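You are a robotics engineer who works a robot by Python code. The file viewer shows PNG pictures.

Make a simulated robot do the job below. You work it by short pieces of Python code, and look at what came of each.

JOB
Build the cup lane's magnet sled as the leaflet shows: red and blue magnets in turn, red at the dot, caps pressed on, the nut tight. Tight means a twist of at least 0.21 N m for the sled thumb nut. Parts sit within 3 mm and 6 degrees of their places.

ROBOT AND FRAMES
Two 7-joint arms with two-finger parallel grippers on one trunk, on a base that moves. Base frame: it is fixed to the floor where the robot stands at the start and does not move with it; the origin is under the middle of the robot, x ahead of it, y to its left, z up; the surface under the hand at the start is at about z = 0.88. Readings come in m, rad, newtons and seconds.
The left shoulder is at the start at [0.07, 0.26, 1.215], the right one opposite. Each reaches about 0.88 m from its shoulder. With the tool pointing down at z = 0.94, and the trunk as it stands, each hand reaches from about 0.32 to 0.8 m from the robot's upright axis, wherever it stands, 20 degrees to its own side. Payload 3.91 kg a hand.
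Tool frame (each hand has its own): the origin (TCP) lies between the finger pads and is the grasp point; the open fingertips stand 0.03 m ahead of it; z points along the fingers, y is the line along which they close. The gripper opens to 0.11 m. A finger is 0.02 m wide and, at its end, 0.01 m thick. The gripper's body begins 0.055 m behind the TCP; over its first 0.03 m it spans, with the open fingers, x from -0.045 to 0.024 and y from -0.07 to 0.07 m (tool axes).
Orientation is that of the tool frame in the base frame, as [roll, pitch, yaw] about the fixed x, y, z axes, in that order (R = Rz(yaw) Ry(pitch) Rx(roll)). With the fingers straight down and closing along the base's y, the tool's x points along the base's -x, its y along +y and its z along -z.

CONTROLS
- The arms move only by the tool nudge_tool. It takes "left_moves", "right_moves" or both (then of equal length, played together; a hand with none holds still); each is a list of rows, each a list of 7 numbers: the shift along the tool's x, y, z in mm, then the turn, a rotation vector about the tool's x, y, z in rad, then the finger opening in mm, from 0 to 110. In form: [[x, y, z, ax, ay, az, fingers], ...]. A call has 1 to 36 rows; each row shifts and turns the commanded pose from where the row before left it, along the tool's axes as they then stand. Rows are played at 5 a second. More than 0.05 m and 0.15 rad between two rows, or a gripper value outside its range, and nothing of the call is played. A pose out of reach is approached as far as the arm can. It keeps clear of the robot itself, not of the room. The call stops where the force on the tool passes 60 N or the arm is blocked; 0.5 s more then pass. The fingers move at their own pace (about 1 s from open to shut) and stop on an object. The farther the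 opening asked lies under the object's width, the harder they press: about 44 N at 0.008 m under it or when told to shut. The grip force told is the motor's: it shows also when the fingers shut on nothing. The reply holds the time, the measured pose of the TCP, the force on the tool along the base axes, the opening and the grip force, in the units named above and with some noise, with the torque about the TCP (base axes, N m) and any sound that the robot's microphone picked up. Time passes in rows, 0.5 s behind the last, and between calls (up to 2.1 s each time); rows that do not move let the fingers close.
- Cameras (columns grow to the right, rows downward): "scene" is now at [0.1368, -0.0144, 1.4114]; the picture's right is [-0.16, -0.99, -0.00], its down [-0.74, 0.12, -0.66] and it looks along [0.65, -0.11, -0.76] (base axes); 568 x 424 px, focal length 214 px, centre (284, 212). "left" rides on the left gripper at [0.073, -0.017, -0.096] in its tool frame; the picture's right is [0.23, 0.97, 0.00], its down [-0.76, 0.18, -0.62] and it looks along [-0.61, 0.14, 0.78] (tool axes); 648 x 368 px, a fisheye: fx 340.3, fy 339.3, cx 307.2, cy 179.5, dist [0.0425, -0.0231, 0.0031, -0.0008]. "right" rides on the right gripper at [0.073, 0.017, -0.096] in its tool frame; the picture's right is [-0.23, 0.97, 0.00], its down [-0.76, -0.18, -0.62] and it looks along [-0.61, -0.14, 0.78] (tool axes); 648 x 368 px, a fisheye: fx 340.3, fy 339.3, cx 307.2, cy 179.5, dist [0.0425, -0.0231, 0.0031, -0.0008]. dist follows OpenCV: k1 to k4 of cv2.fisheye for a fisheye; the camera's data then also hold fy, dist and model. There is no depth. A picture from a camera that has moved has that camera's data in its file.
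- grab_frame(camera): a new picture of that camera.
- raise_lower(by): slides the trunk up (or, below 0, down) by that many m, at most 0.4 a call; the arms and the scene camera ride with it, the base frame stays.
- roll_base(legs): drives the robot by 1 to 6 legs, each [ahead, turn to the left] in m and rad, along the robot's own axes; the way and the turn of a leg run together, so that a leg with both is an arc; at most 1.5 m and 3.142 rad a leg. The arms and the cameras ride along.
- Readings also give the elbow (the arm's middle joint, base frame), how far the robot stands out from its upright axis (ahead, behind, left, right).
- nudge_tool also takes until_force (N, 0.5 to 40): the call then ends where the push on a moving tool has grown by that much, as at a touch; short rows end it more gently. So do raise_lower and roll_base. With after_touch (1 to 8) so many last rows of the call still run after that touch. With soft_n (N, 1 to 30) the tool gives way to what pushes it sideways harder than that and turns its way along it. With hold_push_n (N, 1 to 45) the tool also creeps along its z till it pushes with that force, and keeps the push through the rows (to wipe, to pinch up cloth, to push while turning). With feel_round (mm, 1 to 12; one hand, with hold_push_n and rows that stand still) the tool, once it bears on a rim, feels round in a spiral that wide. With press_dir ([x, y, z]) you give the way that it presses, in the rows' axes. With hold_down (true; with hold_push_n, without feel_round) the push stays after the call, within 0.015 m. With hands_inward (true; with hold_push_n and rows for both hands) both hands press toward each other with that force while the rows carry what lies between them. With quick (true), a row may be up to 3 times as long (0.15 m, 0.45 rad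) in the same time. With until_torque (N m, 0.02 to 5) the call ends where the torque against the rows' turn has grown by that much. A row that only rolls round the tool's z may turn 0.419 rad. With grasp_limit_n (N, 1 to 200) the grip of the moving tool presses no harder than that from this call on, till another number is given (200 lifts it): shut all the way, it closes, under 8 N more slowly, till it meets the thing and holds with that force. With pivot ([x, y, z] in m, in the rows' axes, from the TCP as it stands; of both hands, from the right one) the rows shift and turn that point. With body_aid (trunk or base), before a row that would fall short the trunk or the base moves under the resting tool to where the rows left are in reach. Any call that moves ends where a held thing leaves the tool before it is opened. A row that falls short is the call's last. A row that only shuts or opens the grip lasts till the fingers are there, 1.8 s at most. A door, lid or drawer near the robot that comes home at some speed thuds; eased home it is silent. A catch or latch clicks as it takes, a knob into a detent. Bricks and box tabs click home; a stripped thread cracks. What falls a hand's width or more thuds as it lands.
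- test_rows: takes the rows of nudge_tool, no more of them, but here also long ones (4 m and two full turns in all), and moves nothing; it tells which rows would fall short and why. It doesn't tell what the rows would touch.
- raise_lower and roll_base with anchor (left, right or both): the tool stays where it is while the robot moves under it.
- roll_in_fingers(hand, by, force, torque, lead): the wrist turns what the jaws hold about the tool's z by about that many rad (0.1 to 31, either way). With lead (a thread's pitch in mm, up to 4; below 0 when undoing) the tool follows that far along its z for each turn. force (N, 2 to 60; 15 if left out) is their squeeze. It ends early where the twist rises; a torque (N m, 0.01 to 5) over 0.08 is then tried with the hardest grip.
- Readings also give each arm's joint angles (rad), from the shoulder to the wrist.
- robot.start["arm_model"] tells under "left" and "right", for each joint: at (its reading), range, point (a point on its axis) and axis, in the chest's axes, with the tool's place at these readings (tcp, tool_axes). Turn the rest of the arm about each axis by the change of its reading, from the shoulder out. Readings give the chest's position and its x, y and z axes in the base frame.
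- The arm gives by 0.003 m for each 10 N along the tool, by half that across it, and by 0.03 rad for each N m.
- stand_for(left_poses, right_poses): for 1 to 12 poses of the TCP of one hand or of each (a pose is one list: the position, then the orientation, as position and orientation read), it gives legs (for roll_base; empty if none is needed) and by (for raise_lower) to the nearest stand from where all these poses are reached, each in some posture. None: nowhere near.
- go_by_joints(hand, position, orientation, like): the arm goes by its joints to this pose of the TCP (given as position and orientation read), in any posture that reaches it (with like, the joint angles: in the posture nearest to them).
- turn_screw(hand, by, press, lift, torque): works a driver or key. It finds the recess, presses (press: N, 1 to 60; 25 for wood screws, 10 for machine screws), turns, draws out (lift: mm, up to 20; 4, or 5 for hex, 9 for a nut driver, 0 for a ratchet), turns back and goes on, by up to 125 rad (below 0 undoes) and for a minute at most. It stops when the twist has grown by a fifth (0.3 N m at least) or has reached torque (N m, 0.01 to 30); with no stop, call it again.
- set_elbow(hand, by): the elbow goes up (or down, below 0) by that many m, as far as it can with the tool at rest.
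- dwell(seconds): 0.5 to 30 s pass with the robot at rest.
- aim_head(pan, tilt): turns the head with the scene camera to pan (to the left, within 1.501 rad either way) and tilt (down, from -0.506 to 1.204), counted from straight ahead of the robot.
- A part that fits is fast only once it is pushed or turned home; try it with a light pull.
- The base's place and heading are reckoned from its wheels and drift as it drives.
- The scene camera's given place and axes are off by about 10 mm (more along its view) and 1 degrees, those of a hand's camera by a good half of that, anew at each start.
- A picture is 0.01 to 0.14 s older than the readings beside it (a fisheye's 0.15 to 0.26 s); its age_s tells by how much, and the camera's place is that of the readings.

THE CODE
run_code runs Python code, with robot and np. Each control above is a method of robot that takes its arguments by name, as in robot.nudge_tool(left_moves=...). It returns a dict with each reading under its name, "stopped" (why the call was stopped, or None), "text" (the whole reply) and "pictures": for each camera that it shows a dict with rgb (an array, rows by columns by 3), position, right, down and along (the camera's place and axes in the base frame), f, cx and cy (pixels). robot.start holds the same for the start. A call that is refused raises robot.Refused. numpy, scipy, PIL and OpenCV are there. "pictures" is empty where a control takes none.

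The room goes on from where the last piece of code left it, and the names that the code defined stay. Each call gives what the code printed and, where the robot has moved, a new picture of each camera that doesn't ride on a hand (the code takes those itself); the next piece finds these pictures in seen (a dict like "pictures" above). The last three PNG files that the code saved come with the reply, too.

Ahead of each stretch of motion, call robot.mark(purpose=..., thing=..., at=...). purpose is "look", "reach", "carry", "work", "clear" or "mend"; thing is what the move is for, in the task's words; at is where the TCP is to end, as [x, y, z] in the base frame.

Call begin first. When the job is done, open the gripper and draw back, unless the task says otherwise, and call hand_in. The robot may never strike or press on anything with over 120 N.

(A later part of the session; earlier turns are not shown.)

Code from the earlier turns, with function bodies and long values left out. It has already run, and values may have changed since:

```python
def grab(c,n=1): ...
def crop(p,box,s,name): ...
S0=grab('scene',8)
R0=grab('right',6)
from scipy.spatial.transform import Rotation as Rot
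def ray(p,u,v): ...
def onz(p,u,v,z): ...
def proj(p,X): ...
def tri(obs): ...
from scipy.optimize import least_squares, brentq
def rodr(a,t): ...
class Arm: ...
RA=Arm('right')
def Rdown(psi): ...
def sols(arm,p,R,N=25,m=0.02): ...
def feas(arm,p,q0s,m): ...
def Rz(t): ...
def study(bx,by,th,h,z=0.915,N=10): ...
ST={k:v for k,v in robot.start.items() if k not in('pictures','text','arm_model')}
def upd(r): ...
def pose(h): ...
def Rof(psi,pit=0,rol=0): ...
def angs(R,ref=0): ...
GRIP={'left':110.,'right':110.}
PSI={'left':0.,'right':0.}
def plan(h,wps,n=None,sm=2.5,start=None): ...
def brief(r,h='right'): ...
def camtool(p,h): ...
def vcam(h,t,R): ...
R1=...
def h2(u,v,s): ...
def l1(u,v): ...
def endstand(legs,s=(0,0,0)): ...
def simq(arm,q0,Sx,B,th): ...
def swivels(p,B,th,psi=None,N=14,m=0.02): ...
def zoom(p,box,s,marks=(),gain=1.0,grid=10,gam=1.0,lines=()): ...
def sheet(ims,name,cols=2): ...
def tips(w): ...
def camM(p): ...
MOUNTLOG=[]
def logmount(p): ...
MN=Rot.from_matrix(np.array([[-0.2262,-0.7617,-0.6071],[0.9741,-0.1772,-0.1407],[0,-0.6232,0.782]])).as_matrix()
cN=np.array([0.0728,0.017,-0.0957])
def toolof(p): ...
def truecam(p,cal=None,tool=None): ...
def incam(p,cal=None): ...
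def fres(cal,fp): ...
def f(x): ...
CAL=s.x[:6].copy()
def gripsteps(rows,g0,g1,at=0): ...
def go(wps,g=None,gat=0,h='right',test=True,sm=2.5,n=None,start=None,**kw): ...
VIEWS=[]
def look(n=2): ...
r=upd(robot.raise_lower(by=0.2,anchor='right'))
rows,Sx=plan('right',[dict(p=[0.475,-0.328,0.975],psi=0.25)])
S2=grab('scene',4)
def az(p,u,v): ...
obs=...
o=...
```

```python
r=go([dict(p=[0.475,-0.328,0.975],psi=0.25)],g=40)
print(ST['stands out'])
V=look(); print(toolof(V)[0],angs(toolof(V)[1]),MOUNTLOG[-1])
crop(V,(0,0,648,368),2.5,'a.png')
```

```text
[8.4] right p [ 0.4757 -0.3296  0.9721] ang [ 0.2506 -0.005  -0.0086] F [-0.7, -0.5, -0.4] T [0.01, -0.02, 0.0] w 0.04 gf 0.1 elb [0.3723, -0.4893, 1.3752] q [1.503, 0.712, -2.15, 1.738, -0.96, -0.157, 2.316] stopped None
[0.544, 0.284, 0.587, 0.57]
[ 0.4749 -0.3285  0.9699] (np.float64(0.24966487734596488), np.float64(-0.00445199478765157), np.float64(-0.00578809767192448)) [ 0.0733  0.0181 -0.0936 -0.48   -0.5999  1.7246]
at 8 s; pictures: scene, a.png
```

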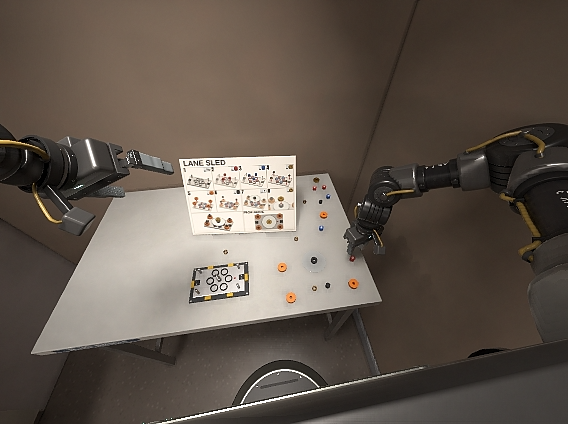

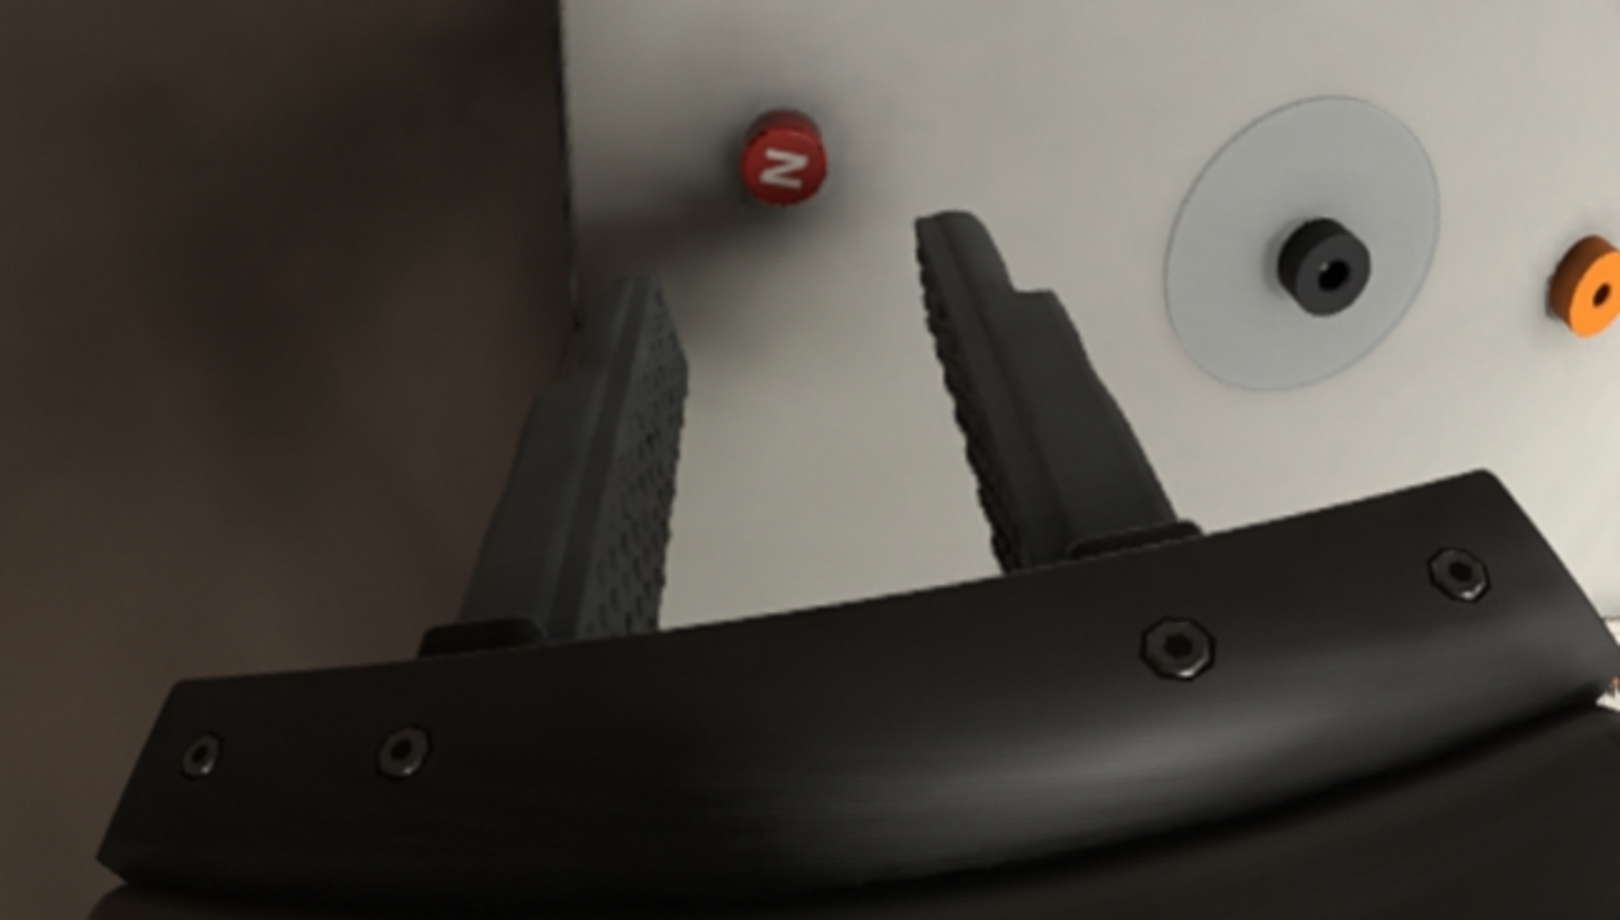

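```python
from scipy.ndimage import map_coordinates, gaussian_filter
def circ(c,r,z,a): return np.stack([c[0]+r*np.cos(a),c[1]+r*np.sin(a),np.full_like(a,z)],1)
def cylpts(cam,c,r,z0,z1,parts='tbs',n=36):
    """model edge points: t far top arc, n near top arc, b near bottom arc, s sides"""
    o=cam['position']; a0=np.arctan2(o[1]-c[1],o[0]-c[0]); D=np.hypot(o[0]-c[0],o[1]-c[1]); al=np.arccos(min(r/D,0.999))
    P=[];Tn=[]
    def arc(z,a):
        P.append(circ(c,r,z,a)); Tn.append(np.stack([-np.sin(a),np.cos(a),0*a],1))
    if 't' in parts: arc(z1,a0+np.linspace(al,2*np.pi-al,n//2+2))
    if 'n' in parts: arc(z1,a0+np.linspace(-al,al,n//2)[2:-2])
    if 'b' in parts: arc(z0,a0+np.linspace(-al,al,n//2))
    if 's' in parts:
        for sg in(-1,1):
            zz=np.linspace(z0,z1,6)[1:-1]; a=a0+sg*al
            P.append(np.stack([np.full(4,c[0]+r*np.cos(a)),np.full(4,c[1]+r*np.sin(a)),zz],1)); Tn.append(np.tile([0,0,-sg*1.0*-1],(4,1)))
    return np.vstack(P),np.vstack(Tn)
def edgesearch(img,cam,P,Tn,R=3.0,chan=None):
    uv=proj(cam,P); t=proj(cam,P+Tn*1e-4)-uv; t/=np.linalg.norm(t,axis=1)[:,None]+1e-12; nn=np.stack([t[:,1],-t[:,0]],1)
    s=np.arange(-R-1,R+1.01,0.25); prof=0
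    for dt in(-1,0,1):
        q=uv[:,None,:]+nn[:,None,:]*s[None,:,None]+t[:,None,:]*dt*0.8
        prof=prof+np.stack([map_coordinates(img[...,k],[q[...,1],q[...,0]],order=1,mode='nearest') for k in range(img.shape[2])],-1)/3
    g=np.linalg.norm(prof[:,4:]-prof[:,:-4],axis=-1); ss=s[2:-2]
    g=gaussian_filter(g,(0,1.0)); gw=g*np.exp(-0.5*(ss/(R*1.2))**2)
    k=np.clip(gw.argmax(1),1,len(ss)-2); i=np.arange(len(k))
    for _ in range(3): k=np.clip(k+(g[i,k+1]>g[i,k]).astype(int)-(g[i,k-1]>g[i,k]).astype(int),1,len(ss)-2)
    a,b,c=g[i,k-1],g[i,k],g[i,k+1]; d=np.clip(0.5*(a-c)/np.minimum(a-2*b+c,-1e-6),-1,1)
    e=uv+nn*(ss[k]+0.25*d)[:,None]
    inside=(uv[:,0]>2)&(uv[:,0]<645)&(uv[:,1]>2)&(uv[:,1]<365)
    return e,nn,b*inside
def feat(p,kind):
    a=p['rgb'].astype(float)
    if kind=='red': return ((a[...,0]-0.5*(a[...,1]+a[...,2]))/(a.mean(2)+25)*100)[...,None]
    if kind=='blue': return ((a[...,2]-a[...,0])/(a.mean(2)+25)*100)[...,None]
    if kind=='yel': return ((a[...,0]-a[...,2])/(a.mean(2)+25)*100)[...,None]
    if kind=='log': return 60*np.log(a+12)
    return a
def fitmodel(p,cam,model,x0,kind='rgb',prior=None,Rs=(6,3,2,1.5),gmin=4,mask=None):
    img=feat(p,kind); x=np.array(x0,float); x0=x.copy()
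    for R in Rs:
        P,Tn=model(x); e,nn,g=edgesearch(img,cam,P,Tn,R); w=(g>gmin)*1.0
        if mask is not None: w*=mask(proj(cam,P))
        def f(y):
            r=((proj(cam,model(y)[0])-e)*nn).sum(1)*w
            return r if prior is None else np.r_[r,(y-x0)/np.array(prior)*0.5]
        s=least_squares(f,x,x_scale=0.001,loss='soft_l1',f_scale=0.4); x=s.x
    r=s.fun[:len(w)][w>0]
    return x,dict(rms=float(np.sqrt(np.mean(np.minimum(r**2,4)))),n=int(w.sum()),e=e[w>0],uv=proj(cam,model(x)[0]))
def showfit(p,info,s=8,gam=0.7,pad=14,marks=()):
    uv=info['uv']; lo=uv.min(0)-pad; hi=uv.max(0)+pad
    return zoom(p,(lo[0],lo[1],hi[0],hi[1]),s,lines=[uv],gam=gam,marks=marks)
cam=truecam(V); ZT=0.876
X=onz(cam,*h2(785,168,2.5),ZT+0.016); print(X)
x,inf=fitmodel(V,cam,lambda y:cylpts(cam,y[:2],y[2],ZT,ZT+y[3]),[X[0],X[1],0.009,0.016],'log'); print(x,inf['rms'],inf['n'])
sheet([showfit(V,inf,12),zoom(V,(285,30,345,95),12,gam=0.6)],'a.png')
```

```text
[ 0.4706 -0.33    0.892 ]
[ 0.4711 -0.3303  0.0088  0.0134] 0.47491460852547124 46
at 8 s; pictures: a.png
```

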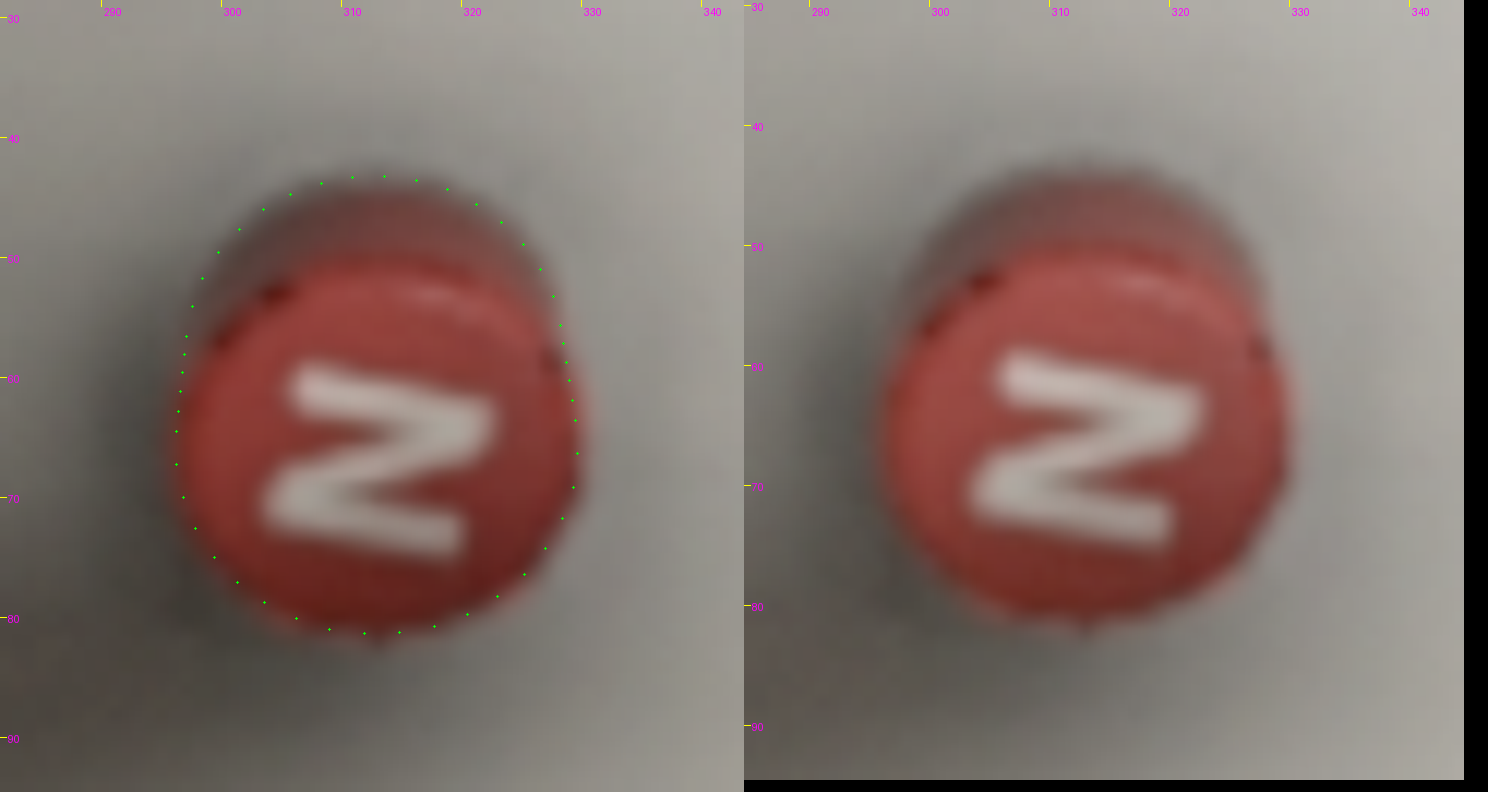

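```python
def now():
    p=robot.grab_frame(camera='right')['pictures']['right']; logmount(p); return toolof(p)
def showp():
    t,R=now(); print('   cam-derived',t,np.round(angs(R,PSI['right']),4)); return t,R
r=upd(robot.set_elbow(hand='right',by=0.04)); brief(r); print(ST['stands out'])
robot.mark(purpose='reach',thing='red magnet',at=[0.471,-0.330,0.912])
r=go([dict(p=[0.471,-0.3303,0.945],v=0.02),dict(p=[0.471,-0.3303,0.917],v=0.015)],start=now(),sm=1.5); showp(); Va=look()
r=upd(robot.nudge_tool(right_moves=[[0,0,1.5,0,0,0,40]]*14,until_force=2.5)); print(r['text']); showp()
Vb=look(); sheet([zoom(Va,(220,50,420,200),4,gam=0.7),zoom(Vb,(220,50,420,200),4,gam=0.7)],'a.png')
print(np.array(MOUNTLOG))
```

```text
[9.6] right p [ 0.4759 -0.3295  0.9724] ang [ 0.2486 -0.004  -0.0056] F [-0.1, -0.1, -1.4] T [-0.02, 0.0, 0.0] w 0.04 gf 0.1 elb [0.3944, -0.4564, 1.414] q [1.642, 0.607, -2.454, 1.756, -0.731, -0.087, 2.407] stopped None
[0.539, 0.284, 0.587, 0.543]
[11.0] right p [ 0.4714 -0.3324  0.9198] ang [ 0.2496  0.003  -0.0056] F [0.1, 0.2, -0.6] T [0.0, -0.04, 0.0] w 0.04 gf 0.1 elb [0.3791, -0.4702, 1.3483] q [1.408, 0.656, -2.225, 1.613, -0.827, -0.157, 2.262] stopped None
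   cam-derived [ 0.4709 -0.331   0.917 ] [ 0.2499  0.0043 -0.0018]
clock: 13.4
left_position: [0.4698, 0.1995, 1.3511]
left_orientation: [-2.665, 0.598, -2.891]
left_force: [-0.2, -0.3, -0.4]
left_ft_torque: [0.03, -0.01, 0.02]
left_grip_width: 0.1099
left_finger_force: 0.2
left_joint angles: [2.159, 0.831, -1.689, 2.487, -1.173, -0.206, -2.906]
left_elbow: [0.3061, 0.5187, 1.5675]
right_position: [0.4724, -0.3319, 0.9099]
right_orientation: [-3.137, -0.003, -2.892]
right_force: [-0.6, -0.2, -0.2]
right_ft_torque: [-0.03, 0.0, -0.01]
right_grip_width: 0.04
right_finger_force: 0.1
right_joint angles: [1.356, 0.665, -2.159, 1.585, -0.855, -0.178, 2.225]
right_elbow: [0.3722, -0.4777, 1.331]
right joints allow a turn about the tool's z of: [0.873, -5.411]
trunk travel left (down, up): [-0.926, 0.014]
robot x, y, heading: [-0.0018, -0.0002, -0.001]
stands out: [0.544, 0.284, 0.588, 0.557]
chest position: [0.0001, -0.0, 1.4164]
chest axes: [[1.0, 0.0, -0.0001], [0.0, 1.0, 0.0], [0.0001, 0.0, 1.0]]
head pan, tilt: [-0.164, 0.855]
stopped in row 9 (right hand): the force on the tool changed by as much as was asked; the commanded pose now lies on the row's line, as far along as the tool got
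   cam-derived [ 0.4715 -0.3295  0.9098] [ 0.2499  0.0034 -0.0029]
[[ 0.073   0.018  -0.0959 -0.4806 -0.6048  1.724 ]
 [ 0.072   0.0178 -0.0941 -0.4796 -0.5993  1.7231]
 [ 0.0733  0.0168 -0.0922 -0.4797 -0.6027  1.7262]
 [ 0.0733  0.0181 -0.0936 -0.48   -0.5999  1.7246]
 [ 0.0734  0.0182 -0.0935 -0.4792 -0.602   1.7225]
 [ 0.0728  0.0181 -0.0931 -0.4803 -0.5981  1.724 ]
 [ 0.0728  0.0181 -0.0931 -0.4803 -0.5981  1.724 ]
 [ 0.0731  0.0193 -0.0957 -0.4796 -0.6005  1.723 ]
 [ 0.0731  0.0193 -0.0957 -0.4796 -0.6005  1.723 ]]
at 13 s; pictures: scene, a.png
```

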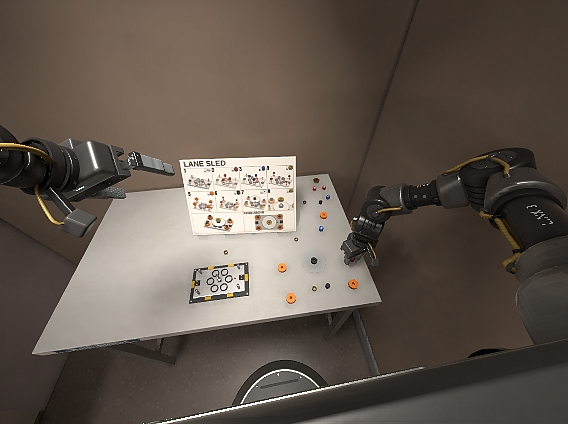

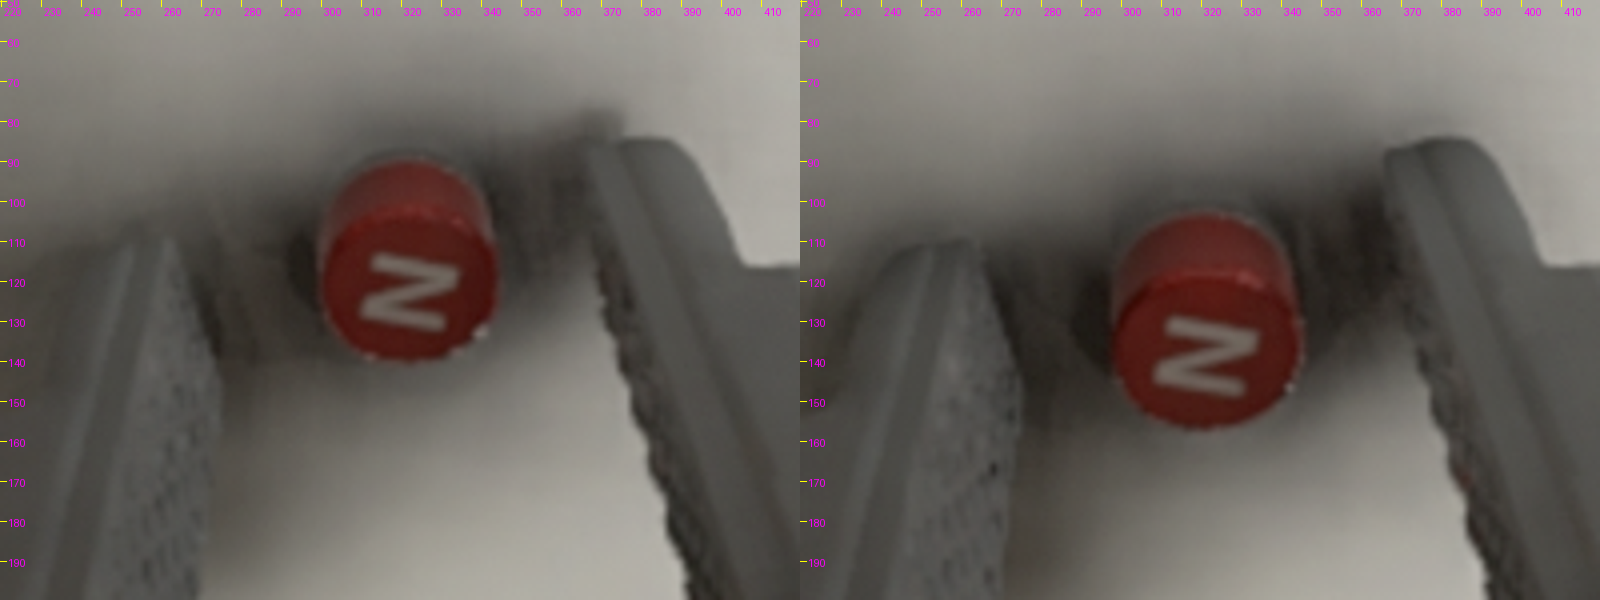

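```python
ZT=0.8795; ims=[]
for W in [V,Va,Vb]:
    cam=truecam(W)
    x,inf=fitmodel(W,cam,lambda y:cylpts(cam,y[:2],y[2],ZT,ZT+y[3],'tnbs'),[0.4705,-0.330,0.009,0.015],'red',Rs=(4,3,2,1.5),gmin=2); print(x,inf['rms'],inf['n'],toolof(W)[0],W['rp'][0])
    ims.append(showfit(W,inf,7))
sheet(ims,'a.png',3)
```

```text
[ 0.4709 -0.3303  0.0088  0.0098] 0.5280431176375953 60 [ 0.4749 -0.3285  0.9699] [ 0.4757 -0.3296  0.9721]
[ 0.4704 -0.3296  0.0087  0.01  ] 0.7525646909650425 60 [ 0.4709 -0.331   0.917 ] [ 0.4714 -0.3324  0.9198]
[ 0.4737 -0.3286  0.0089  0.0112] 0.8713156388833336 60 [ 0.4715 -0.3295  0.9098] [ 0.4724 -0.3319  0.9099]
at 13 s; pictures: a.png
```

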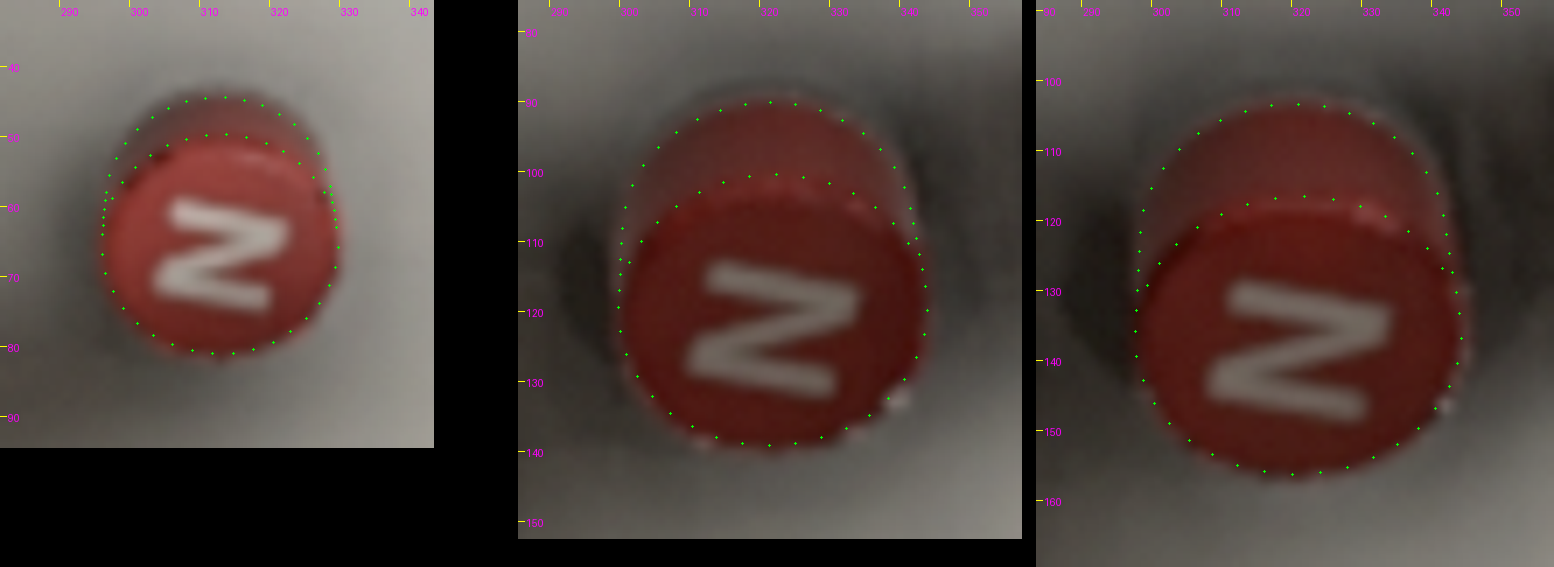

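```python
def magfit(W,X0,kind='red',tool=None,z0=None,show=None):
    cam=truecam(W,tool=tool); z0=ZT if z0 is None else z0
    x,inf=fitmodel(W,cam,lambda y:cylpts(cam,y[:2],y[2],z0,z0+y[3],'tnbs'),[X0[0],X0[1],0.009,0.011],kind,Rs=(6,3,2,1.5),gmin=2)
    return x,inf
r=upd(robot.dwell(seconds=0.5)); brief(r); Vc=look()
for W in [V,Va,Vb,Vc]:
    print(magfit(W,[0.471,-0.33])[0],magfit(W,[0.471,-0.33],tool=W['rp'])[0],toolof(W)[0],W['rp'][0],np.round(angs(toolof(W)[1]),4),np.round(angs(W['rp'][1]),4))
x,Rf,_,_=RA.fk(np.array(ST['right_joint angles'])); print(x+ST['chest position'],angs(Rf))
```

```text
[13.9] right p [ 0.4723 -0.3318  0.9099] ang [ 0.2496  0.003  -0.0046] F [0.6, -1.6, 0.8] T [0.01, -0.02, -0.01] w 0.04 gf 0.1 elb [0.3717, -0.4714, 1.3337] q [1.356, 0.665, -2.159, 1.585, -0.855, -0.178, 2.227] stopped None
[ 0.4709 -0.3303  0.0088  0.0098] [ 0.4726 -0.3316  0.009   0.0099] [ 0.4749 -0.3285  0.9699] [ 0.4757 -0.3296  0.9721] [ 0.2497 -0.0045 -0.0058] [ 0.2506 -0.005  -0.0086]
[ 0.4704 -0.3296  0.0087  0.01  ] [ 0.4724 -0.3309  0.0089  0.0102] [ 0.4709 -0.331   0.917 ] [ 0.4714 -0.3324  0.9198] [ 0.2499  0.0043 -0.0018] [ 0.2496  0.003  -0.0056]
[ 0.4748 -0.3285  0.0098  0.0008] [ 0.4756 -0.3308  0.0096  0.0007] [ 0.4715 -0.3295  0.9098] [ 0.4724 -0.3319  0.9099] [ 0.2499  0.0034 -0.0029] [ 0.2496  0.003  -0.0046]
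[ 0.4734 -0.3287  0.0089  0.011 ] [ 0.4755 -0.3305  0.01    0.0006] [ 0.4715 -0.3295  0.9098] [ 0.4723 -0.3318  0.9099] [ 0.2497  0.0033 -0.0033] [ 0.2496  0.003  -0.0046]
[ 0.4717 -0.3306  0.9105] (np.float64(0.24994331008548754), np.float64(0.00317267031441415), np.float64(-0.002727115052899548))
at 14 s; pictures: scene
```

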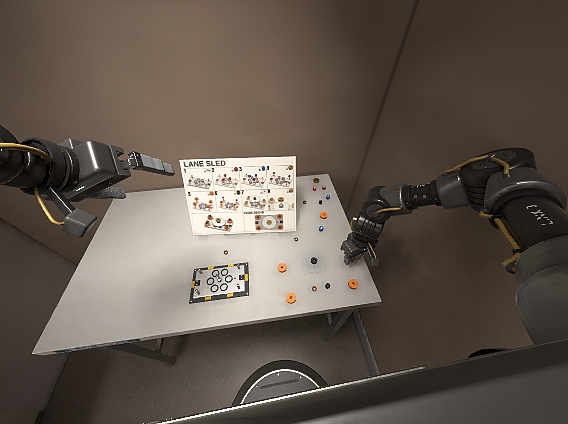

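```python
sheet([zoom(W,(200,20,648,240),3,gam=0.7,grid=20) for W in [Va,Vc]],'a.png',1)
def ringpts(c,r,z,a0=0,a1=2*np.pi,n=40):
    a=np.linspace(a0,a1,n,endpoint=False); return circ(c,r,z,a),np.stack([-np.sin(a),np.cos(a),0*a],1)
cam=truecam(V); X=onz(cam,*h2(1332,273,2.5),ZT+0.016); print(X)
x,inf=fitmodel(V,cam,lambda y:cylpts(cam,y[:2],y[2],ZT+0.002,ZT+y[3],'tbs'),[X[0],X[1],0.011,0.016],'rgb'); print(x,inf['rms'])
x2,inf2=fitmodel(V,cam,lambda y:ringpts(y[:2],y[2],ZT+0.002),[X[0],X[1],0.044],'rgb',Rs=(8,5,3,2),gmin=2); print(x2,inf2['rms'])
sheet([showfit(V,inf,10),showfit(V,inf2,5)],'b.png')
```

```text
[ 0.484  -0.1956  0.8955]
[ 0.4867 -0.1913  0.0117  0.0118] 0.09954261967500523
[ 0.4861 -0.1928  0.0437] 0.19959733895321585
at 14 s; pictures: a.png, b.png
```

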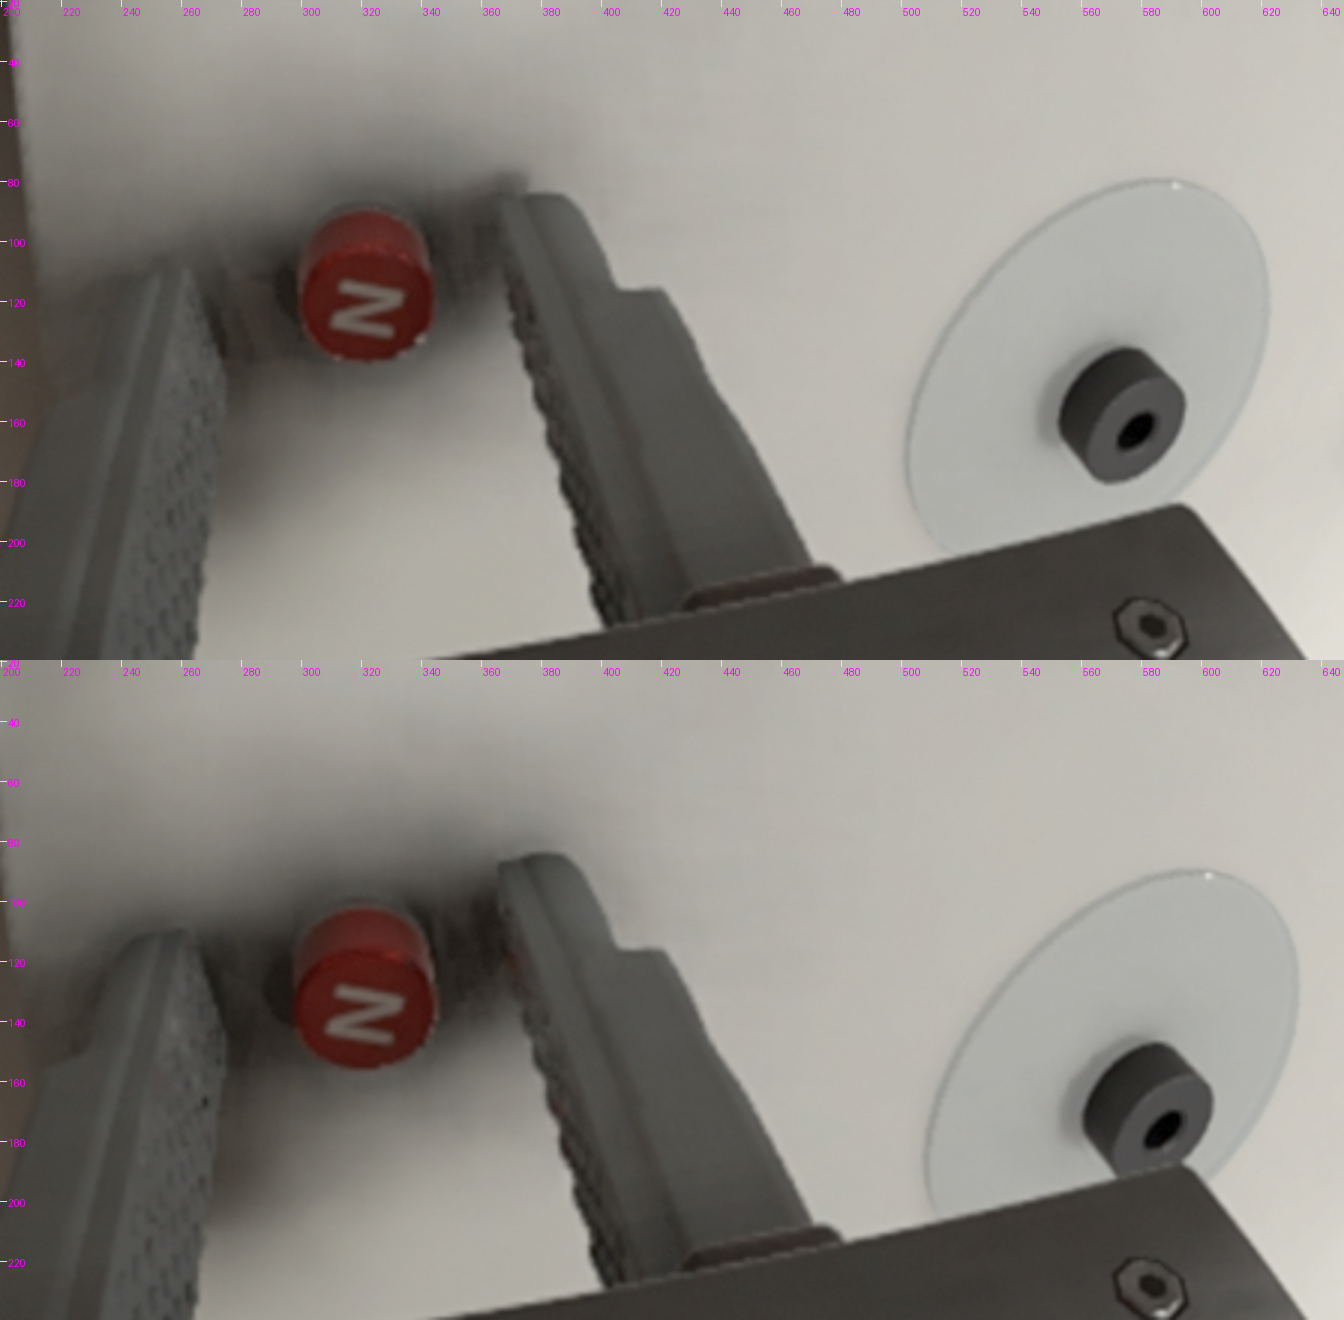

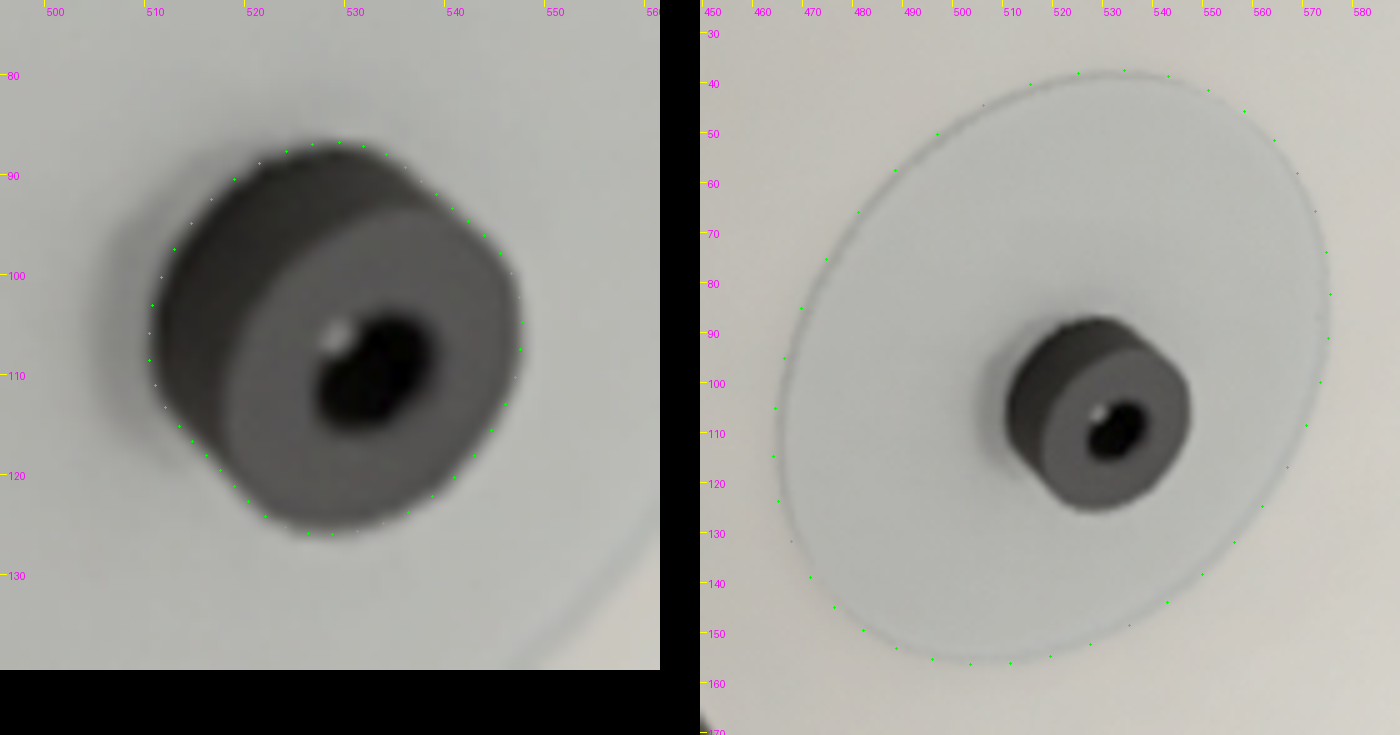

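```python
def bodymask(uv): # True where the gripper body does not hide the scene
    return uv[:,1]<np.interp(uv[:,0],[70,300,450,590,648],[268,242,217,184,255])
def cat(*ms): return np.vstack([m[0] for m in ms]),np.vstack([m[1] for m in ms])
for W in [V,Va,Vc]:
  for nm,tool in [('cam',None),('read',W['rp'])]:
    cam=truecam(W,tool=tool)
    xh,inf=fitmodel(W,cam,lambda y:cylpts(cam,y[:2],y[2],ZT+0.002,ZT+0.0118,'tbs'),[0.4867,-0.1913,0.0117],'rgb',mask=bodymask,Rs=(8,5,3,2))
    xm,inf=fitmodel(W,cam,lambda y:cylpts(cam,y[:2],y[2],ZT,ZT+0.0105,'tbs'),[0.472,-0.330,0.009],'red',Rs=(8,5,3,2),gmin=2)
    print(nm,xh,xm,'dist',np.linalg.norm(xh[:2]-xm[:2]).round(5),'height',(cam['position'][2]-ZT).round(4))
```

```text
cam [ 0.4868 -0.1913  0.0117] [ 0.4708 -0.3304  0.0087] dist 0.13995 height 0.1814
read [ 0.4884 -0.1911  0.0118] [ 0.4725 -0.3316  0.0089] dist 0.14141 height 0.1835
cam [ 0.4852 -0.1931  0.0115] [ 0.4703 -0.3296  0.0086] dist 0.13735 height 0.1291
read [ 0.4874 -0.1918  0.0118] [ 0.4724 -0.331   0.0089] dist 0.13994 height 0.1317
cam [ 0.4886 -0.1886  0.0118] [ 0.4737 -0.3287  0.009 ] dist 0.14085 height 0.1218
read [ 0.4894 -0.1911  0.0118] [ 0.4745 -0.3311  0.009 ] dist 0.14075 height 0.1218
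at 14 s; pictures: none, as the robot has not moved
```

```python
def truecam(p,cal=None,tool=None):
    cal=CAL if cal is None else cal
    t,R=tool if tool is not None else (p['rp'] if 'rp' in p else toolof(p)); q=dict(p); q['position']=t+R@(cN+cal[:3]); M=R@Rot.from_rotvec(cal[3:6]).as_matrix()@MN; q['right'],q['down'],q['along']=M.T; return q
def step(d,dR=None,g=None,n=1,still=0,**kw):
    """world shift d, split in n rows"""
    t,R=pose('right'); g=GRIP['right'] if g is None else g
    w=np.zeros(3) if dR is None else R.T@np.array(dR)
    rows=[[*map(float,R.T@np.array(d)*1000/n),*map(float,w/n),float(g)] for i in range(n)]+[[0,0,0,0,0,0,float(g)]]*still
    r=upd(robot.nudge_tool(right_moves=rows,**kw)); GRIP['right']=g; brief(r); return r
t,R=pose('right'); d=R.T@np.array([0.0018,0.0006,0.0046])*1000
r=upd(robot.nudge_tool(right_moves=[[*map(float,d),0,0,0,40],[0,0,0,0,0,0,0],[0,0,0,0,0,0,0]],grasp_limit_n=25)); GRIP['right']=0; brief(r)
Vg=look(); zoom(Vg,(220,50,420,200),6,gam=0.7).save('a.png')
LT=np.array([[0.78,-0.168,1.158],[0.86,0.262,1.155]])
def segdist(a,b,c,d):
    A=a+(b-a)*np.linspace(0,1,40)[:,None];C=c+(d-c)*np.linspace(0,1,80)[:,None]
    return np.linalg.norm(A[:,None]-C[None],axis=2).min()
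for F in [(0.22,0.05,0.55),(0.2,0.02,0.55),(0.22,0.0,0.55),(0.22,0.03,0.8),(0.18,0.02,0.6)]:
    B=np.array([F[0],F[1],1.416]); print(F,'shoulder',(B+Rz(F[2])@[0.07,-0.26,0])[:2])
    out=swivels([0.93,-0.066,0.912],B,F[2],psi=0.4)
    for q,P in [out[0],out[len(out)//2],out[-1]]: print('   ',q.round(2),P[3].round(3),P[4].round(3),round(segdist(P[3],P[4],*LT),3),round(segdist(P[4],P[5],*LT),3))
```

```text
[15.8] right p [ 0.4733 -0.3305  0.9139] ang [ 0.2506 -0.001   0.0036] F [0.0, -0.2, -0.1] T [0.0, 0.01, 0.0] w 0.0165 gf 21.5 elb [0.3727, -0.4754, 1.3361] q [1.365, 0.67, -2.152, 1.592, -0.86, -0.171, 2.225] stopped None
(0.22, 0.05, 0.55) shoulder [ 0.4156 -0.1351]
    [ 1.    0.74 -1.29  0.9  -1.22 -0.24  1.79] [ 0.757 -0.198  1.262] [ 0.941 -0.081  1.177] 0.084 0.137
    [ 1.31  0.72 -2.09  1.06 -0.87  0.14  2.16] [ 0.781 -0.18   1.323] [ 0.921 -0.06   1.179] 0.106 0.121
    [ 1.46  0.63 -2.55  1.13 -0.56  0.29  2.43] [ 0.79  -0.15   1.357] [ 0.909 -0.059  1.176] 0.103 0.109
(0.2, 0.02, 0.55) shoulder [ 0.3956 -0.1651]
    [ 1.04  0.6  -1.22  0.65 -1.24 -0.28  1.64] [ 0.741 -0.177  1.259] [ 0.94  -0.085  1.177] 0.076 0.136
    [ 1.24  0.62 -1.9   0.82 -1.    0.14  2.01] [ 0.757 -0.172  1.3  ] [ 0.922 -0.059  1.179] 0.094 0.122
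    [ 1.42  0.54 -2.52  0.98 -0.59  0.38  2.43] [ 0.767 -0.148  1.342] [ 0.903 -0.057  1.174] 0.092 0.102
(0.22, 0.0, 0.55) shoulder [ 0.4156 -0.1851]
    [ 1.02  0.62 -1.22  0.8  -1.26 -0.32  1.77] [ 0.758 -0.205  1.254] [ 0.944 -0.086  1.176] 0.08 0.138
    [ 1.37  0.59 -2.26  1.02 -0.78  0.23  2.32] [ 0.785 -0.18   1.331] [ 0.914 -0.059  1.178] 0.104 0.114
    [ 1.45  0.52 -2.55  1.08 -0.57  0.32  2.51] [ 0.789 -0.16   1.352] [ 0.906 -0.06   1.176] 0.1 0.106
(0.22, 0.03, 0.8) shoulder [ 0.4553 -0.1009]
    [ 0.77  1.1  -1.18  1.22 -1.13 -0.2   1.98] [ 0.789 -0.221  1.282] [ 0.941 -0.077  1.178] 0.107 0.136
    [ 1.39  1.05 -2.32  1.33 -0.67  0.1   2.34] [ 0.823 -0.176  1.358] [ 0.923 -0.063  1.179] 0.12 0.123
    [ 1.49  0.99 -2.55  1.35 -0.53  0.14  2.44] [ 0.828 -0.158  1.372] [ 0.919 -0.063  1.179] 0.118 0.12
(0.18, 0.02, 0.6) shoulder [ 0.3846 -0.1551]
    [ 1.03  0.62 -1.12  0.52 -1.23 -0.3   1.52] [ 0.73  -0.156  1.259] [ 0.938 -0.088  1.176] 0.073 0.136
    [ 1.26  0.64 -2.04  0.78 -0.91  0.25  2.06] [ 0.748 -0.155  1.306] [ 0.915 -0.054  1.177] 0.089 0.114
    [ 1.41  0.59 -2.55  0.92 -0.56  0.43  2.42] [ 0.756 -0.137  1.338] [ 0.899 -0.056  1.172] 0.086 0.098
at 16 s; pictures: scene, a.png
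```

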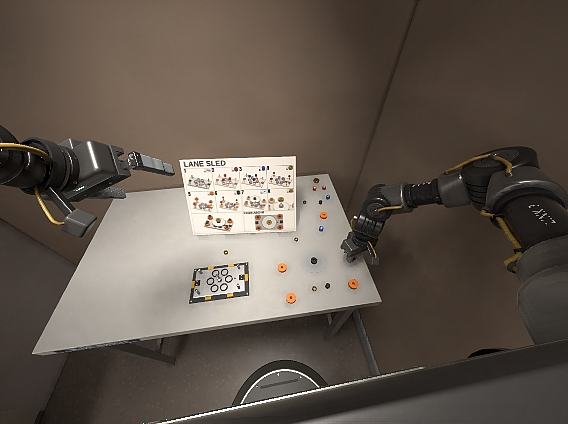

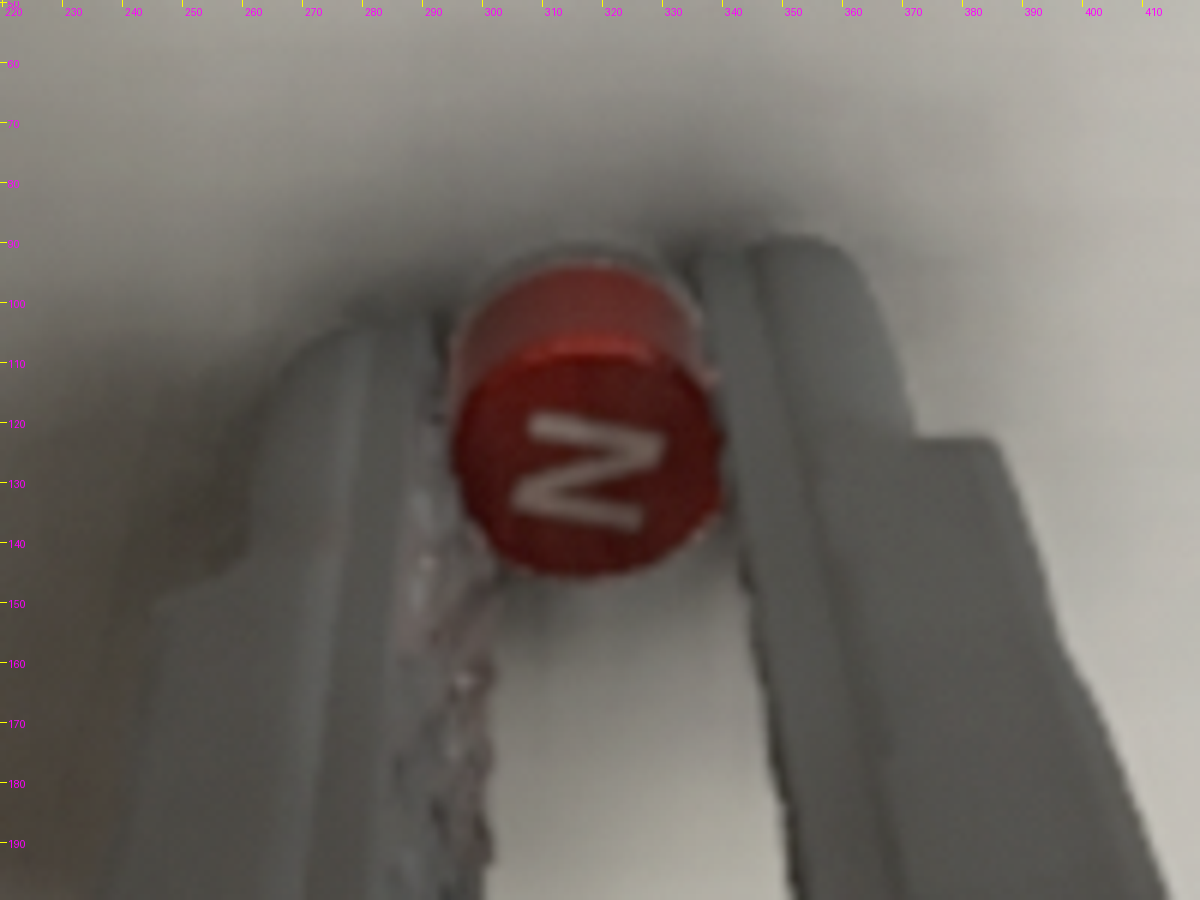

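```python
xm,inf=fitmodel(Vg,truecam(Vg),lambda y:cylpts(truecam(Vg),y[:2],0.009,ZT+0.002,ZT+0.012,'tn'),[0.4735,-0.3305],'red',Rs=(8,5,3,2),gmin=2)
t,R=pose('right'); print('magnet in tool',R.T@(np.r_[xm,ZT]-t),inf['rms'])
ci=incam(Vg)
for u,v in [(336,91),(346,90),(358,89),(366,96),(372,122),(385,122),(396,158),(415,200)]:
    o,d=ray(ci,u,v); print((o+d*(0.0097-o[0])/d[0])*1000)
robot.mark(purpose='carry',thing='red magnet',at=[0.467,0.125,0.925])
t,R=pose('right')
r=go([dict(p=t+[0,0.003,0.035],v=0.025),dict(p=[0.46,0.055,1.0],psi=1.6,v=0.04,w=0.14)])
V1=look(); crop(V1,(0,0,648,368),2.5,'a.png'); print(ST['stands out'])
```

```text
magnet in tool [ 0.0008 -0.0002  0.0344] 0.7570659631184555
[ 9.7     9.2886 31.2547]
[ 9.7    13.1641 30.3573]
[ 9.7    17.7349 29.1649]
[ 9.7    19.7544 21.7966]
[ 9.7    18.8321  2.4727]
[ 9.7    22.7662  1.0225]
[  9.7     22.0873 -18.4485]
[  9.7     23.0736 -35.4371]
[19.1] right p [0.4617 0.057  1.    ] ang [1.6006 0.003  0.0016] F [0.1, 0.0, -0.5] T [0.0, -0.02, 0.02] w 0.0165 gf 21.8 elb [0.4311, -0.1456, 1.3859] q [1.524, -0.241, -2.121, 1.358, -1.038, 0.065, 1.602] stopped None
[0.518, 0.284, 0.588, 0.329]
at 19 s; pictures: scene, a.png
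```

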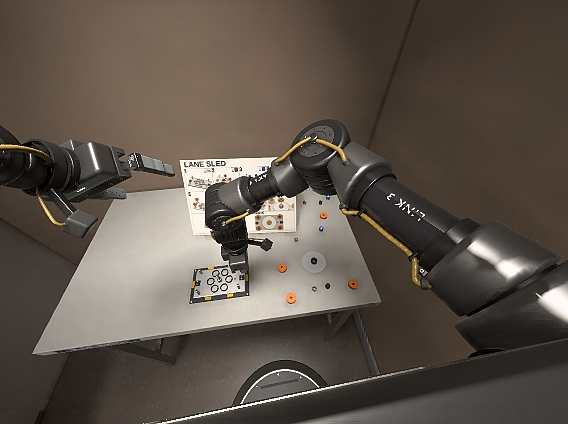

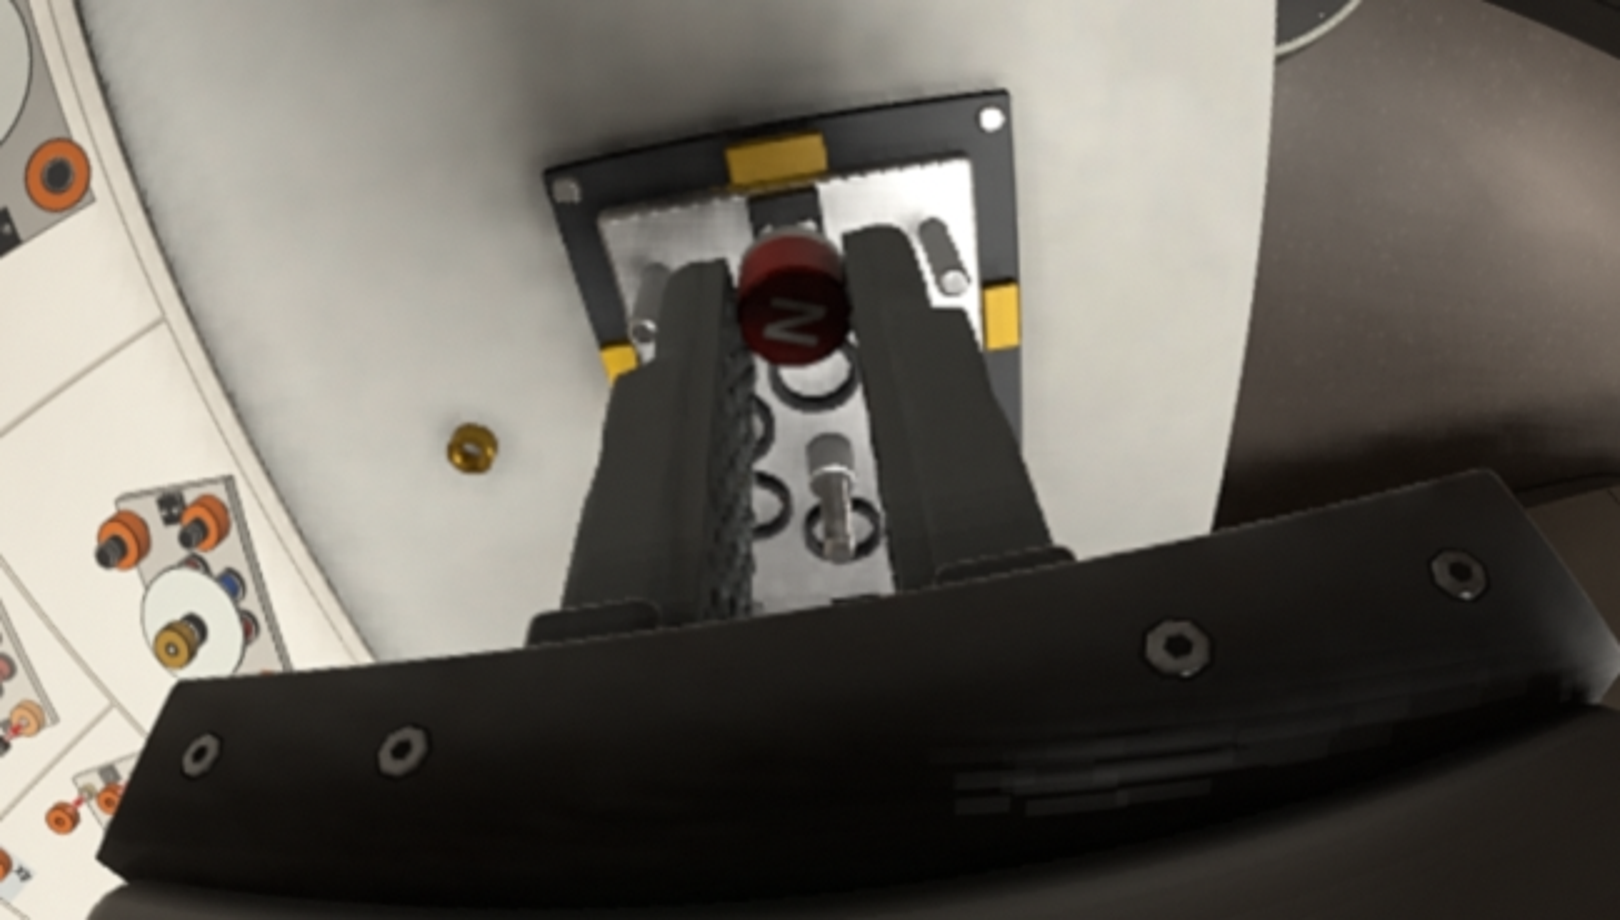

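```python
def simdrive(legs,t=None,R=None,arm=RA,q=None,s0=None):
    if t is None: t,R=pose('right')
    q=np.array(ST['right_joint angles']) if q is None else q; s=np.array(ST['robot x, y, heading'] if s0 is None else s0,float); hz=ST['chest position'][2]
    for a,b in legs:
        for i in range(10):
            s=s+[a/10*np.cos(s[2]+b/20),a/10*np.sin(s[2]+b/20),b/10]
            B=np.array([s[0],s[1],hz]);Q=Rz(s[2]); q,e,P=arm.ik(Q.T@(t-B),Q.T@R,q,n=40,m=0.01)
            if i%3==0: print(s.round(3),q.round(2),round(e,4),(Q@P[3]+B).round(3))
legs=[[0.1,0],[0.115,0.55]]; simdrive(legs)
```

```text
[ 0.008 -0.    -0.001] [ 1.52 -0.24 -2.12  1.38 -1.04  0.05  1.62] 0.0 [ 0.438 -0.144  1.384]
[ 0.038 -0.    -0.001] [ 1.52 -0.24 -2.1   1.49 -1.06 -0.01  1.71] 0.0 [ 0.468 -0.146  1.383]
[ 0.068 -0.    -0.001] [ 1.51 -0.24 -2.09  1.59 -1.08 -0.07  1.8 ] 0.0 [ 0.497 -0.144  1.38 ]
[ 0.098 -0.    -0.001] [ 1.5  -0.26 -2.08  1.68 -1.1  -0.12  1.89] 0.0 [ 0.525 -0.139  1.377]
[0.11  0.    0.054] [ 1.49 -0.21 -2.07  1.76 -1.11 -0.16  1.98] 0.0 [ 0.549 -0.13   1.375]
[0.144 0.005 0.219] [ 1.47 -0.11 -2.09  2.   -1.14 -0.29  2.25] 0.0 [ 0.615 -0.088  1.367]
[0.177 0.015 0.384] [ 1.45 -0.05 -2.14  2.21 -1.17 -0.42  2.57] 0.0 [ 0.666 -0.018  1.355]
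[0.208 0.03  0.549] [ 1.4  -0.08 -2.23  2.4  -1.23 -0.58  2.95] 0.0 [0.688 0.082 1.336]
at 19 s; pictures: none, as the robot has not moved
```

```python
r=upd(robot.roll_base(legs=[[0.1,0],[0.11,0.5]],anchor='right')); print(r['text'])
V2=look(); crop(V2,(0,0,648,368),2.5,'a.png')
```

```text
clock: 26.4
left_position: [0.515, 0.43, 1.3508]
left_orientation: [-2.668, 0.599, -2.382]
left_force: [-0.3, 0.1, 0.1]
left_ft_torque: [-0.01, -0.01, 0.02]
left_grip_width: 0.1099
left_finger_force: 0.0
left_joint angles: [2.175, 0.824, -1.705, 2.489, -1.166, -0.206, -2.897]
left_elbow: [0.2137, 0.6263, 1.5676]
right_position: [0.4596, 0.0586, 1.0]
right_orientation: [-3.141, -0.003, -1.532]
right_force: [-0.5, 0.1, -0.7]
right_ft_torque: [0.01, -0.02, 0.0]
right_grip_width: 0.0165
right_finger_force: 21.7
right_joint angles: [1.426, -0.087, -2.21, 2.37, -1.213, -0.541, 2.876]
right_elbow: [0.6867, 0.065, 1.3436]
trunk travel left (down, up): [-0.925, 0.015]
robot x, y, heading: [0.2013, 0.0276, 0.514]
stands out: [0.51, 0.284, 0.587, 0.323]
chest position: [0.2035, 0.0279, 1.4147]
chest axes: [[0.8729, 0.4879, -0.0002], [-0.4879, 0.8729, 0.0], [0.0001, 0.0001, 1.0]]
head pan, tilt: [-0.164, 0.855]
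at 26 s; pictures: scene, a.png
```

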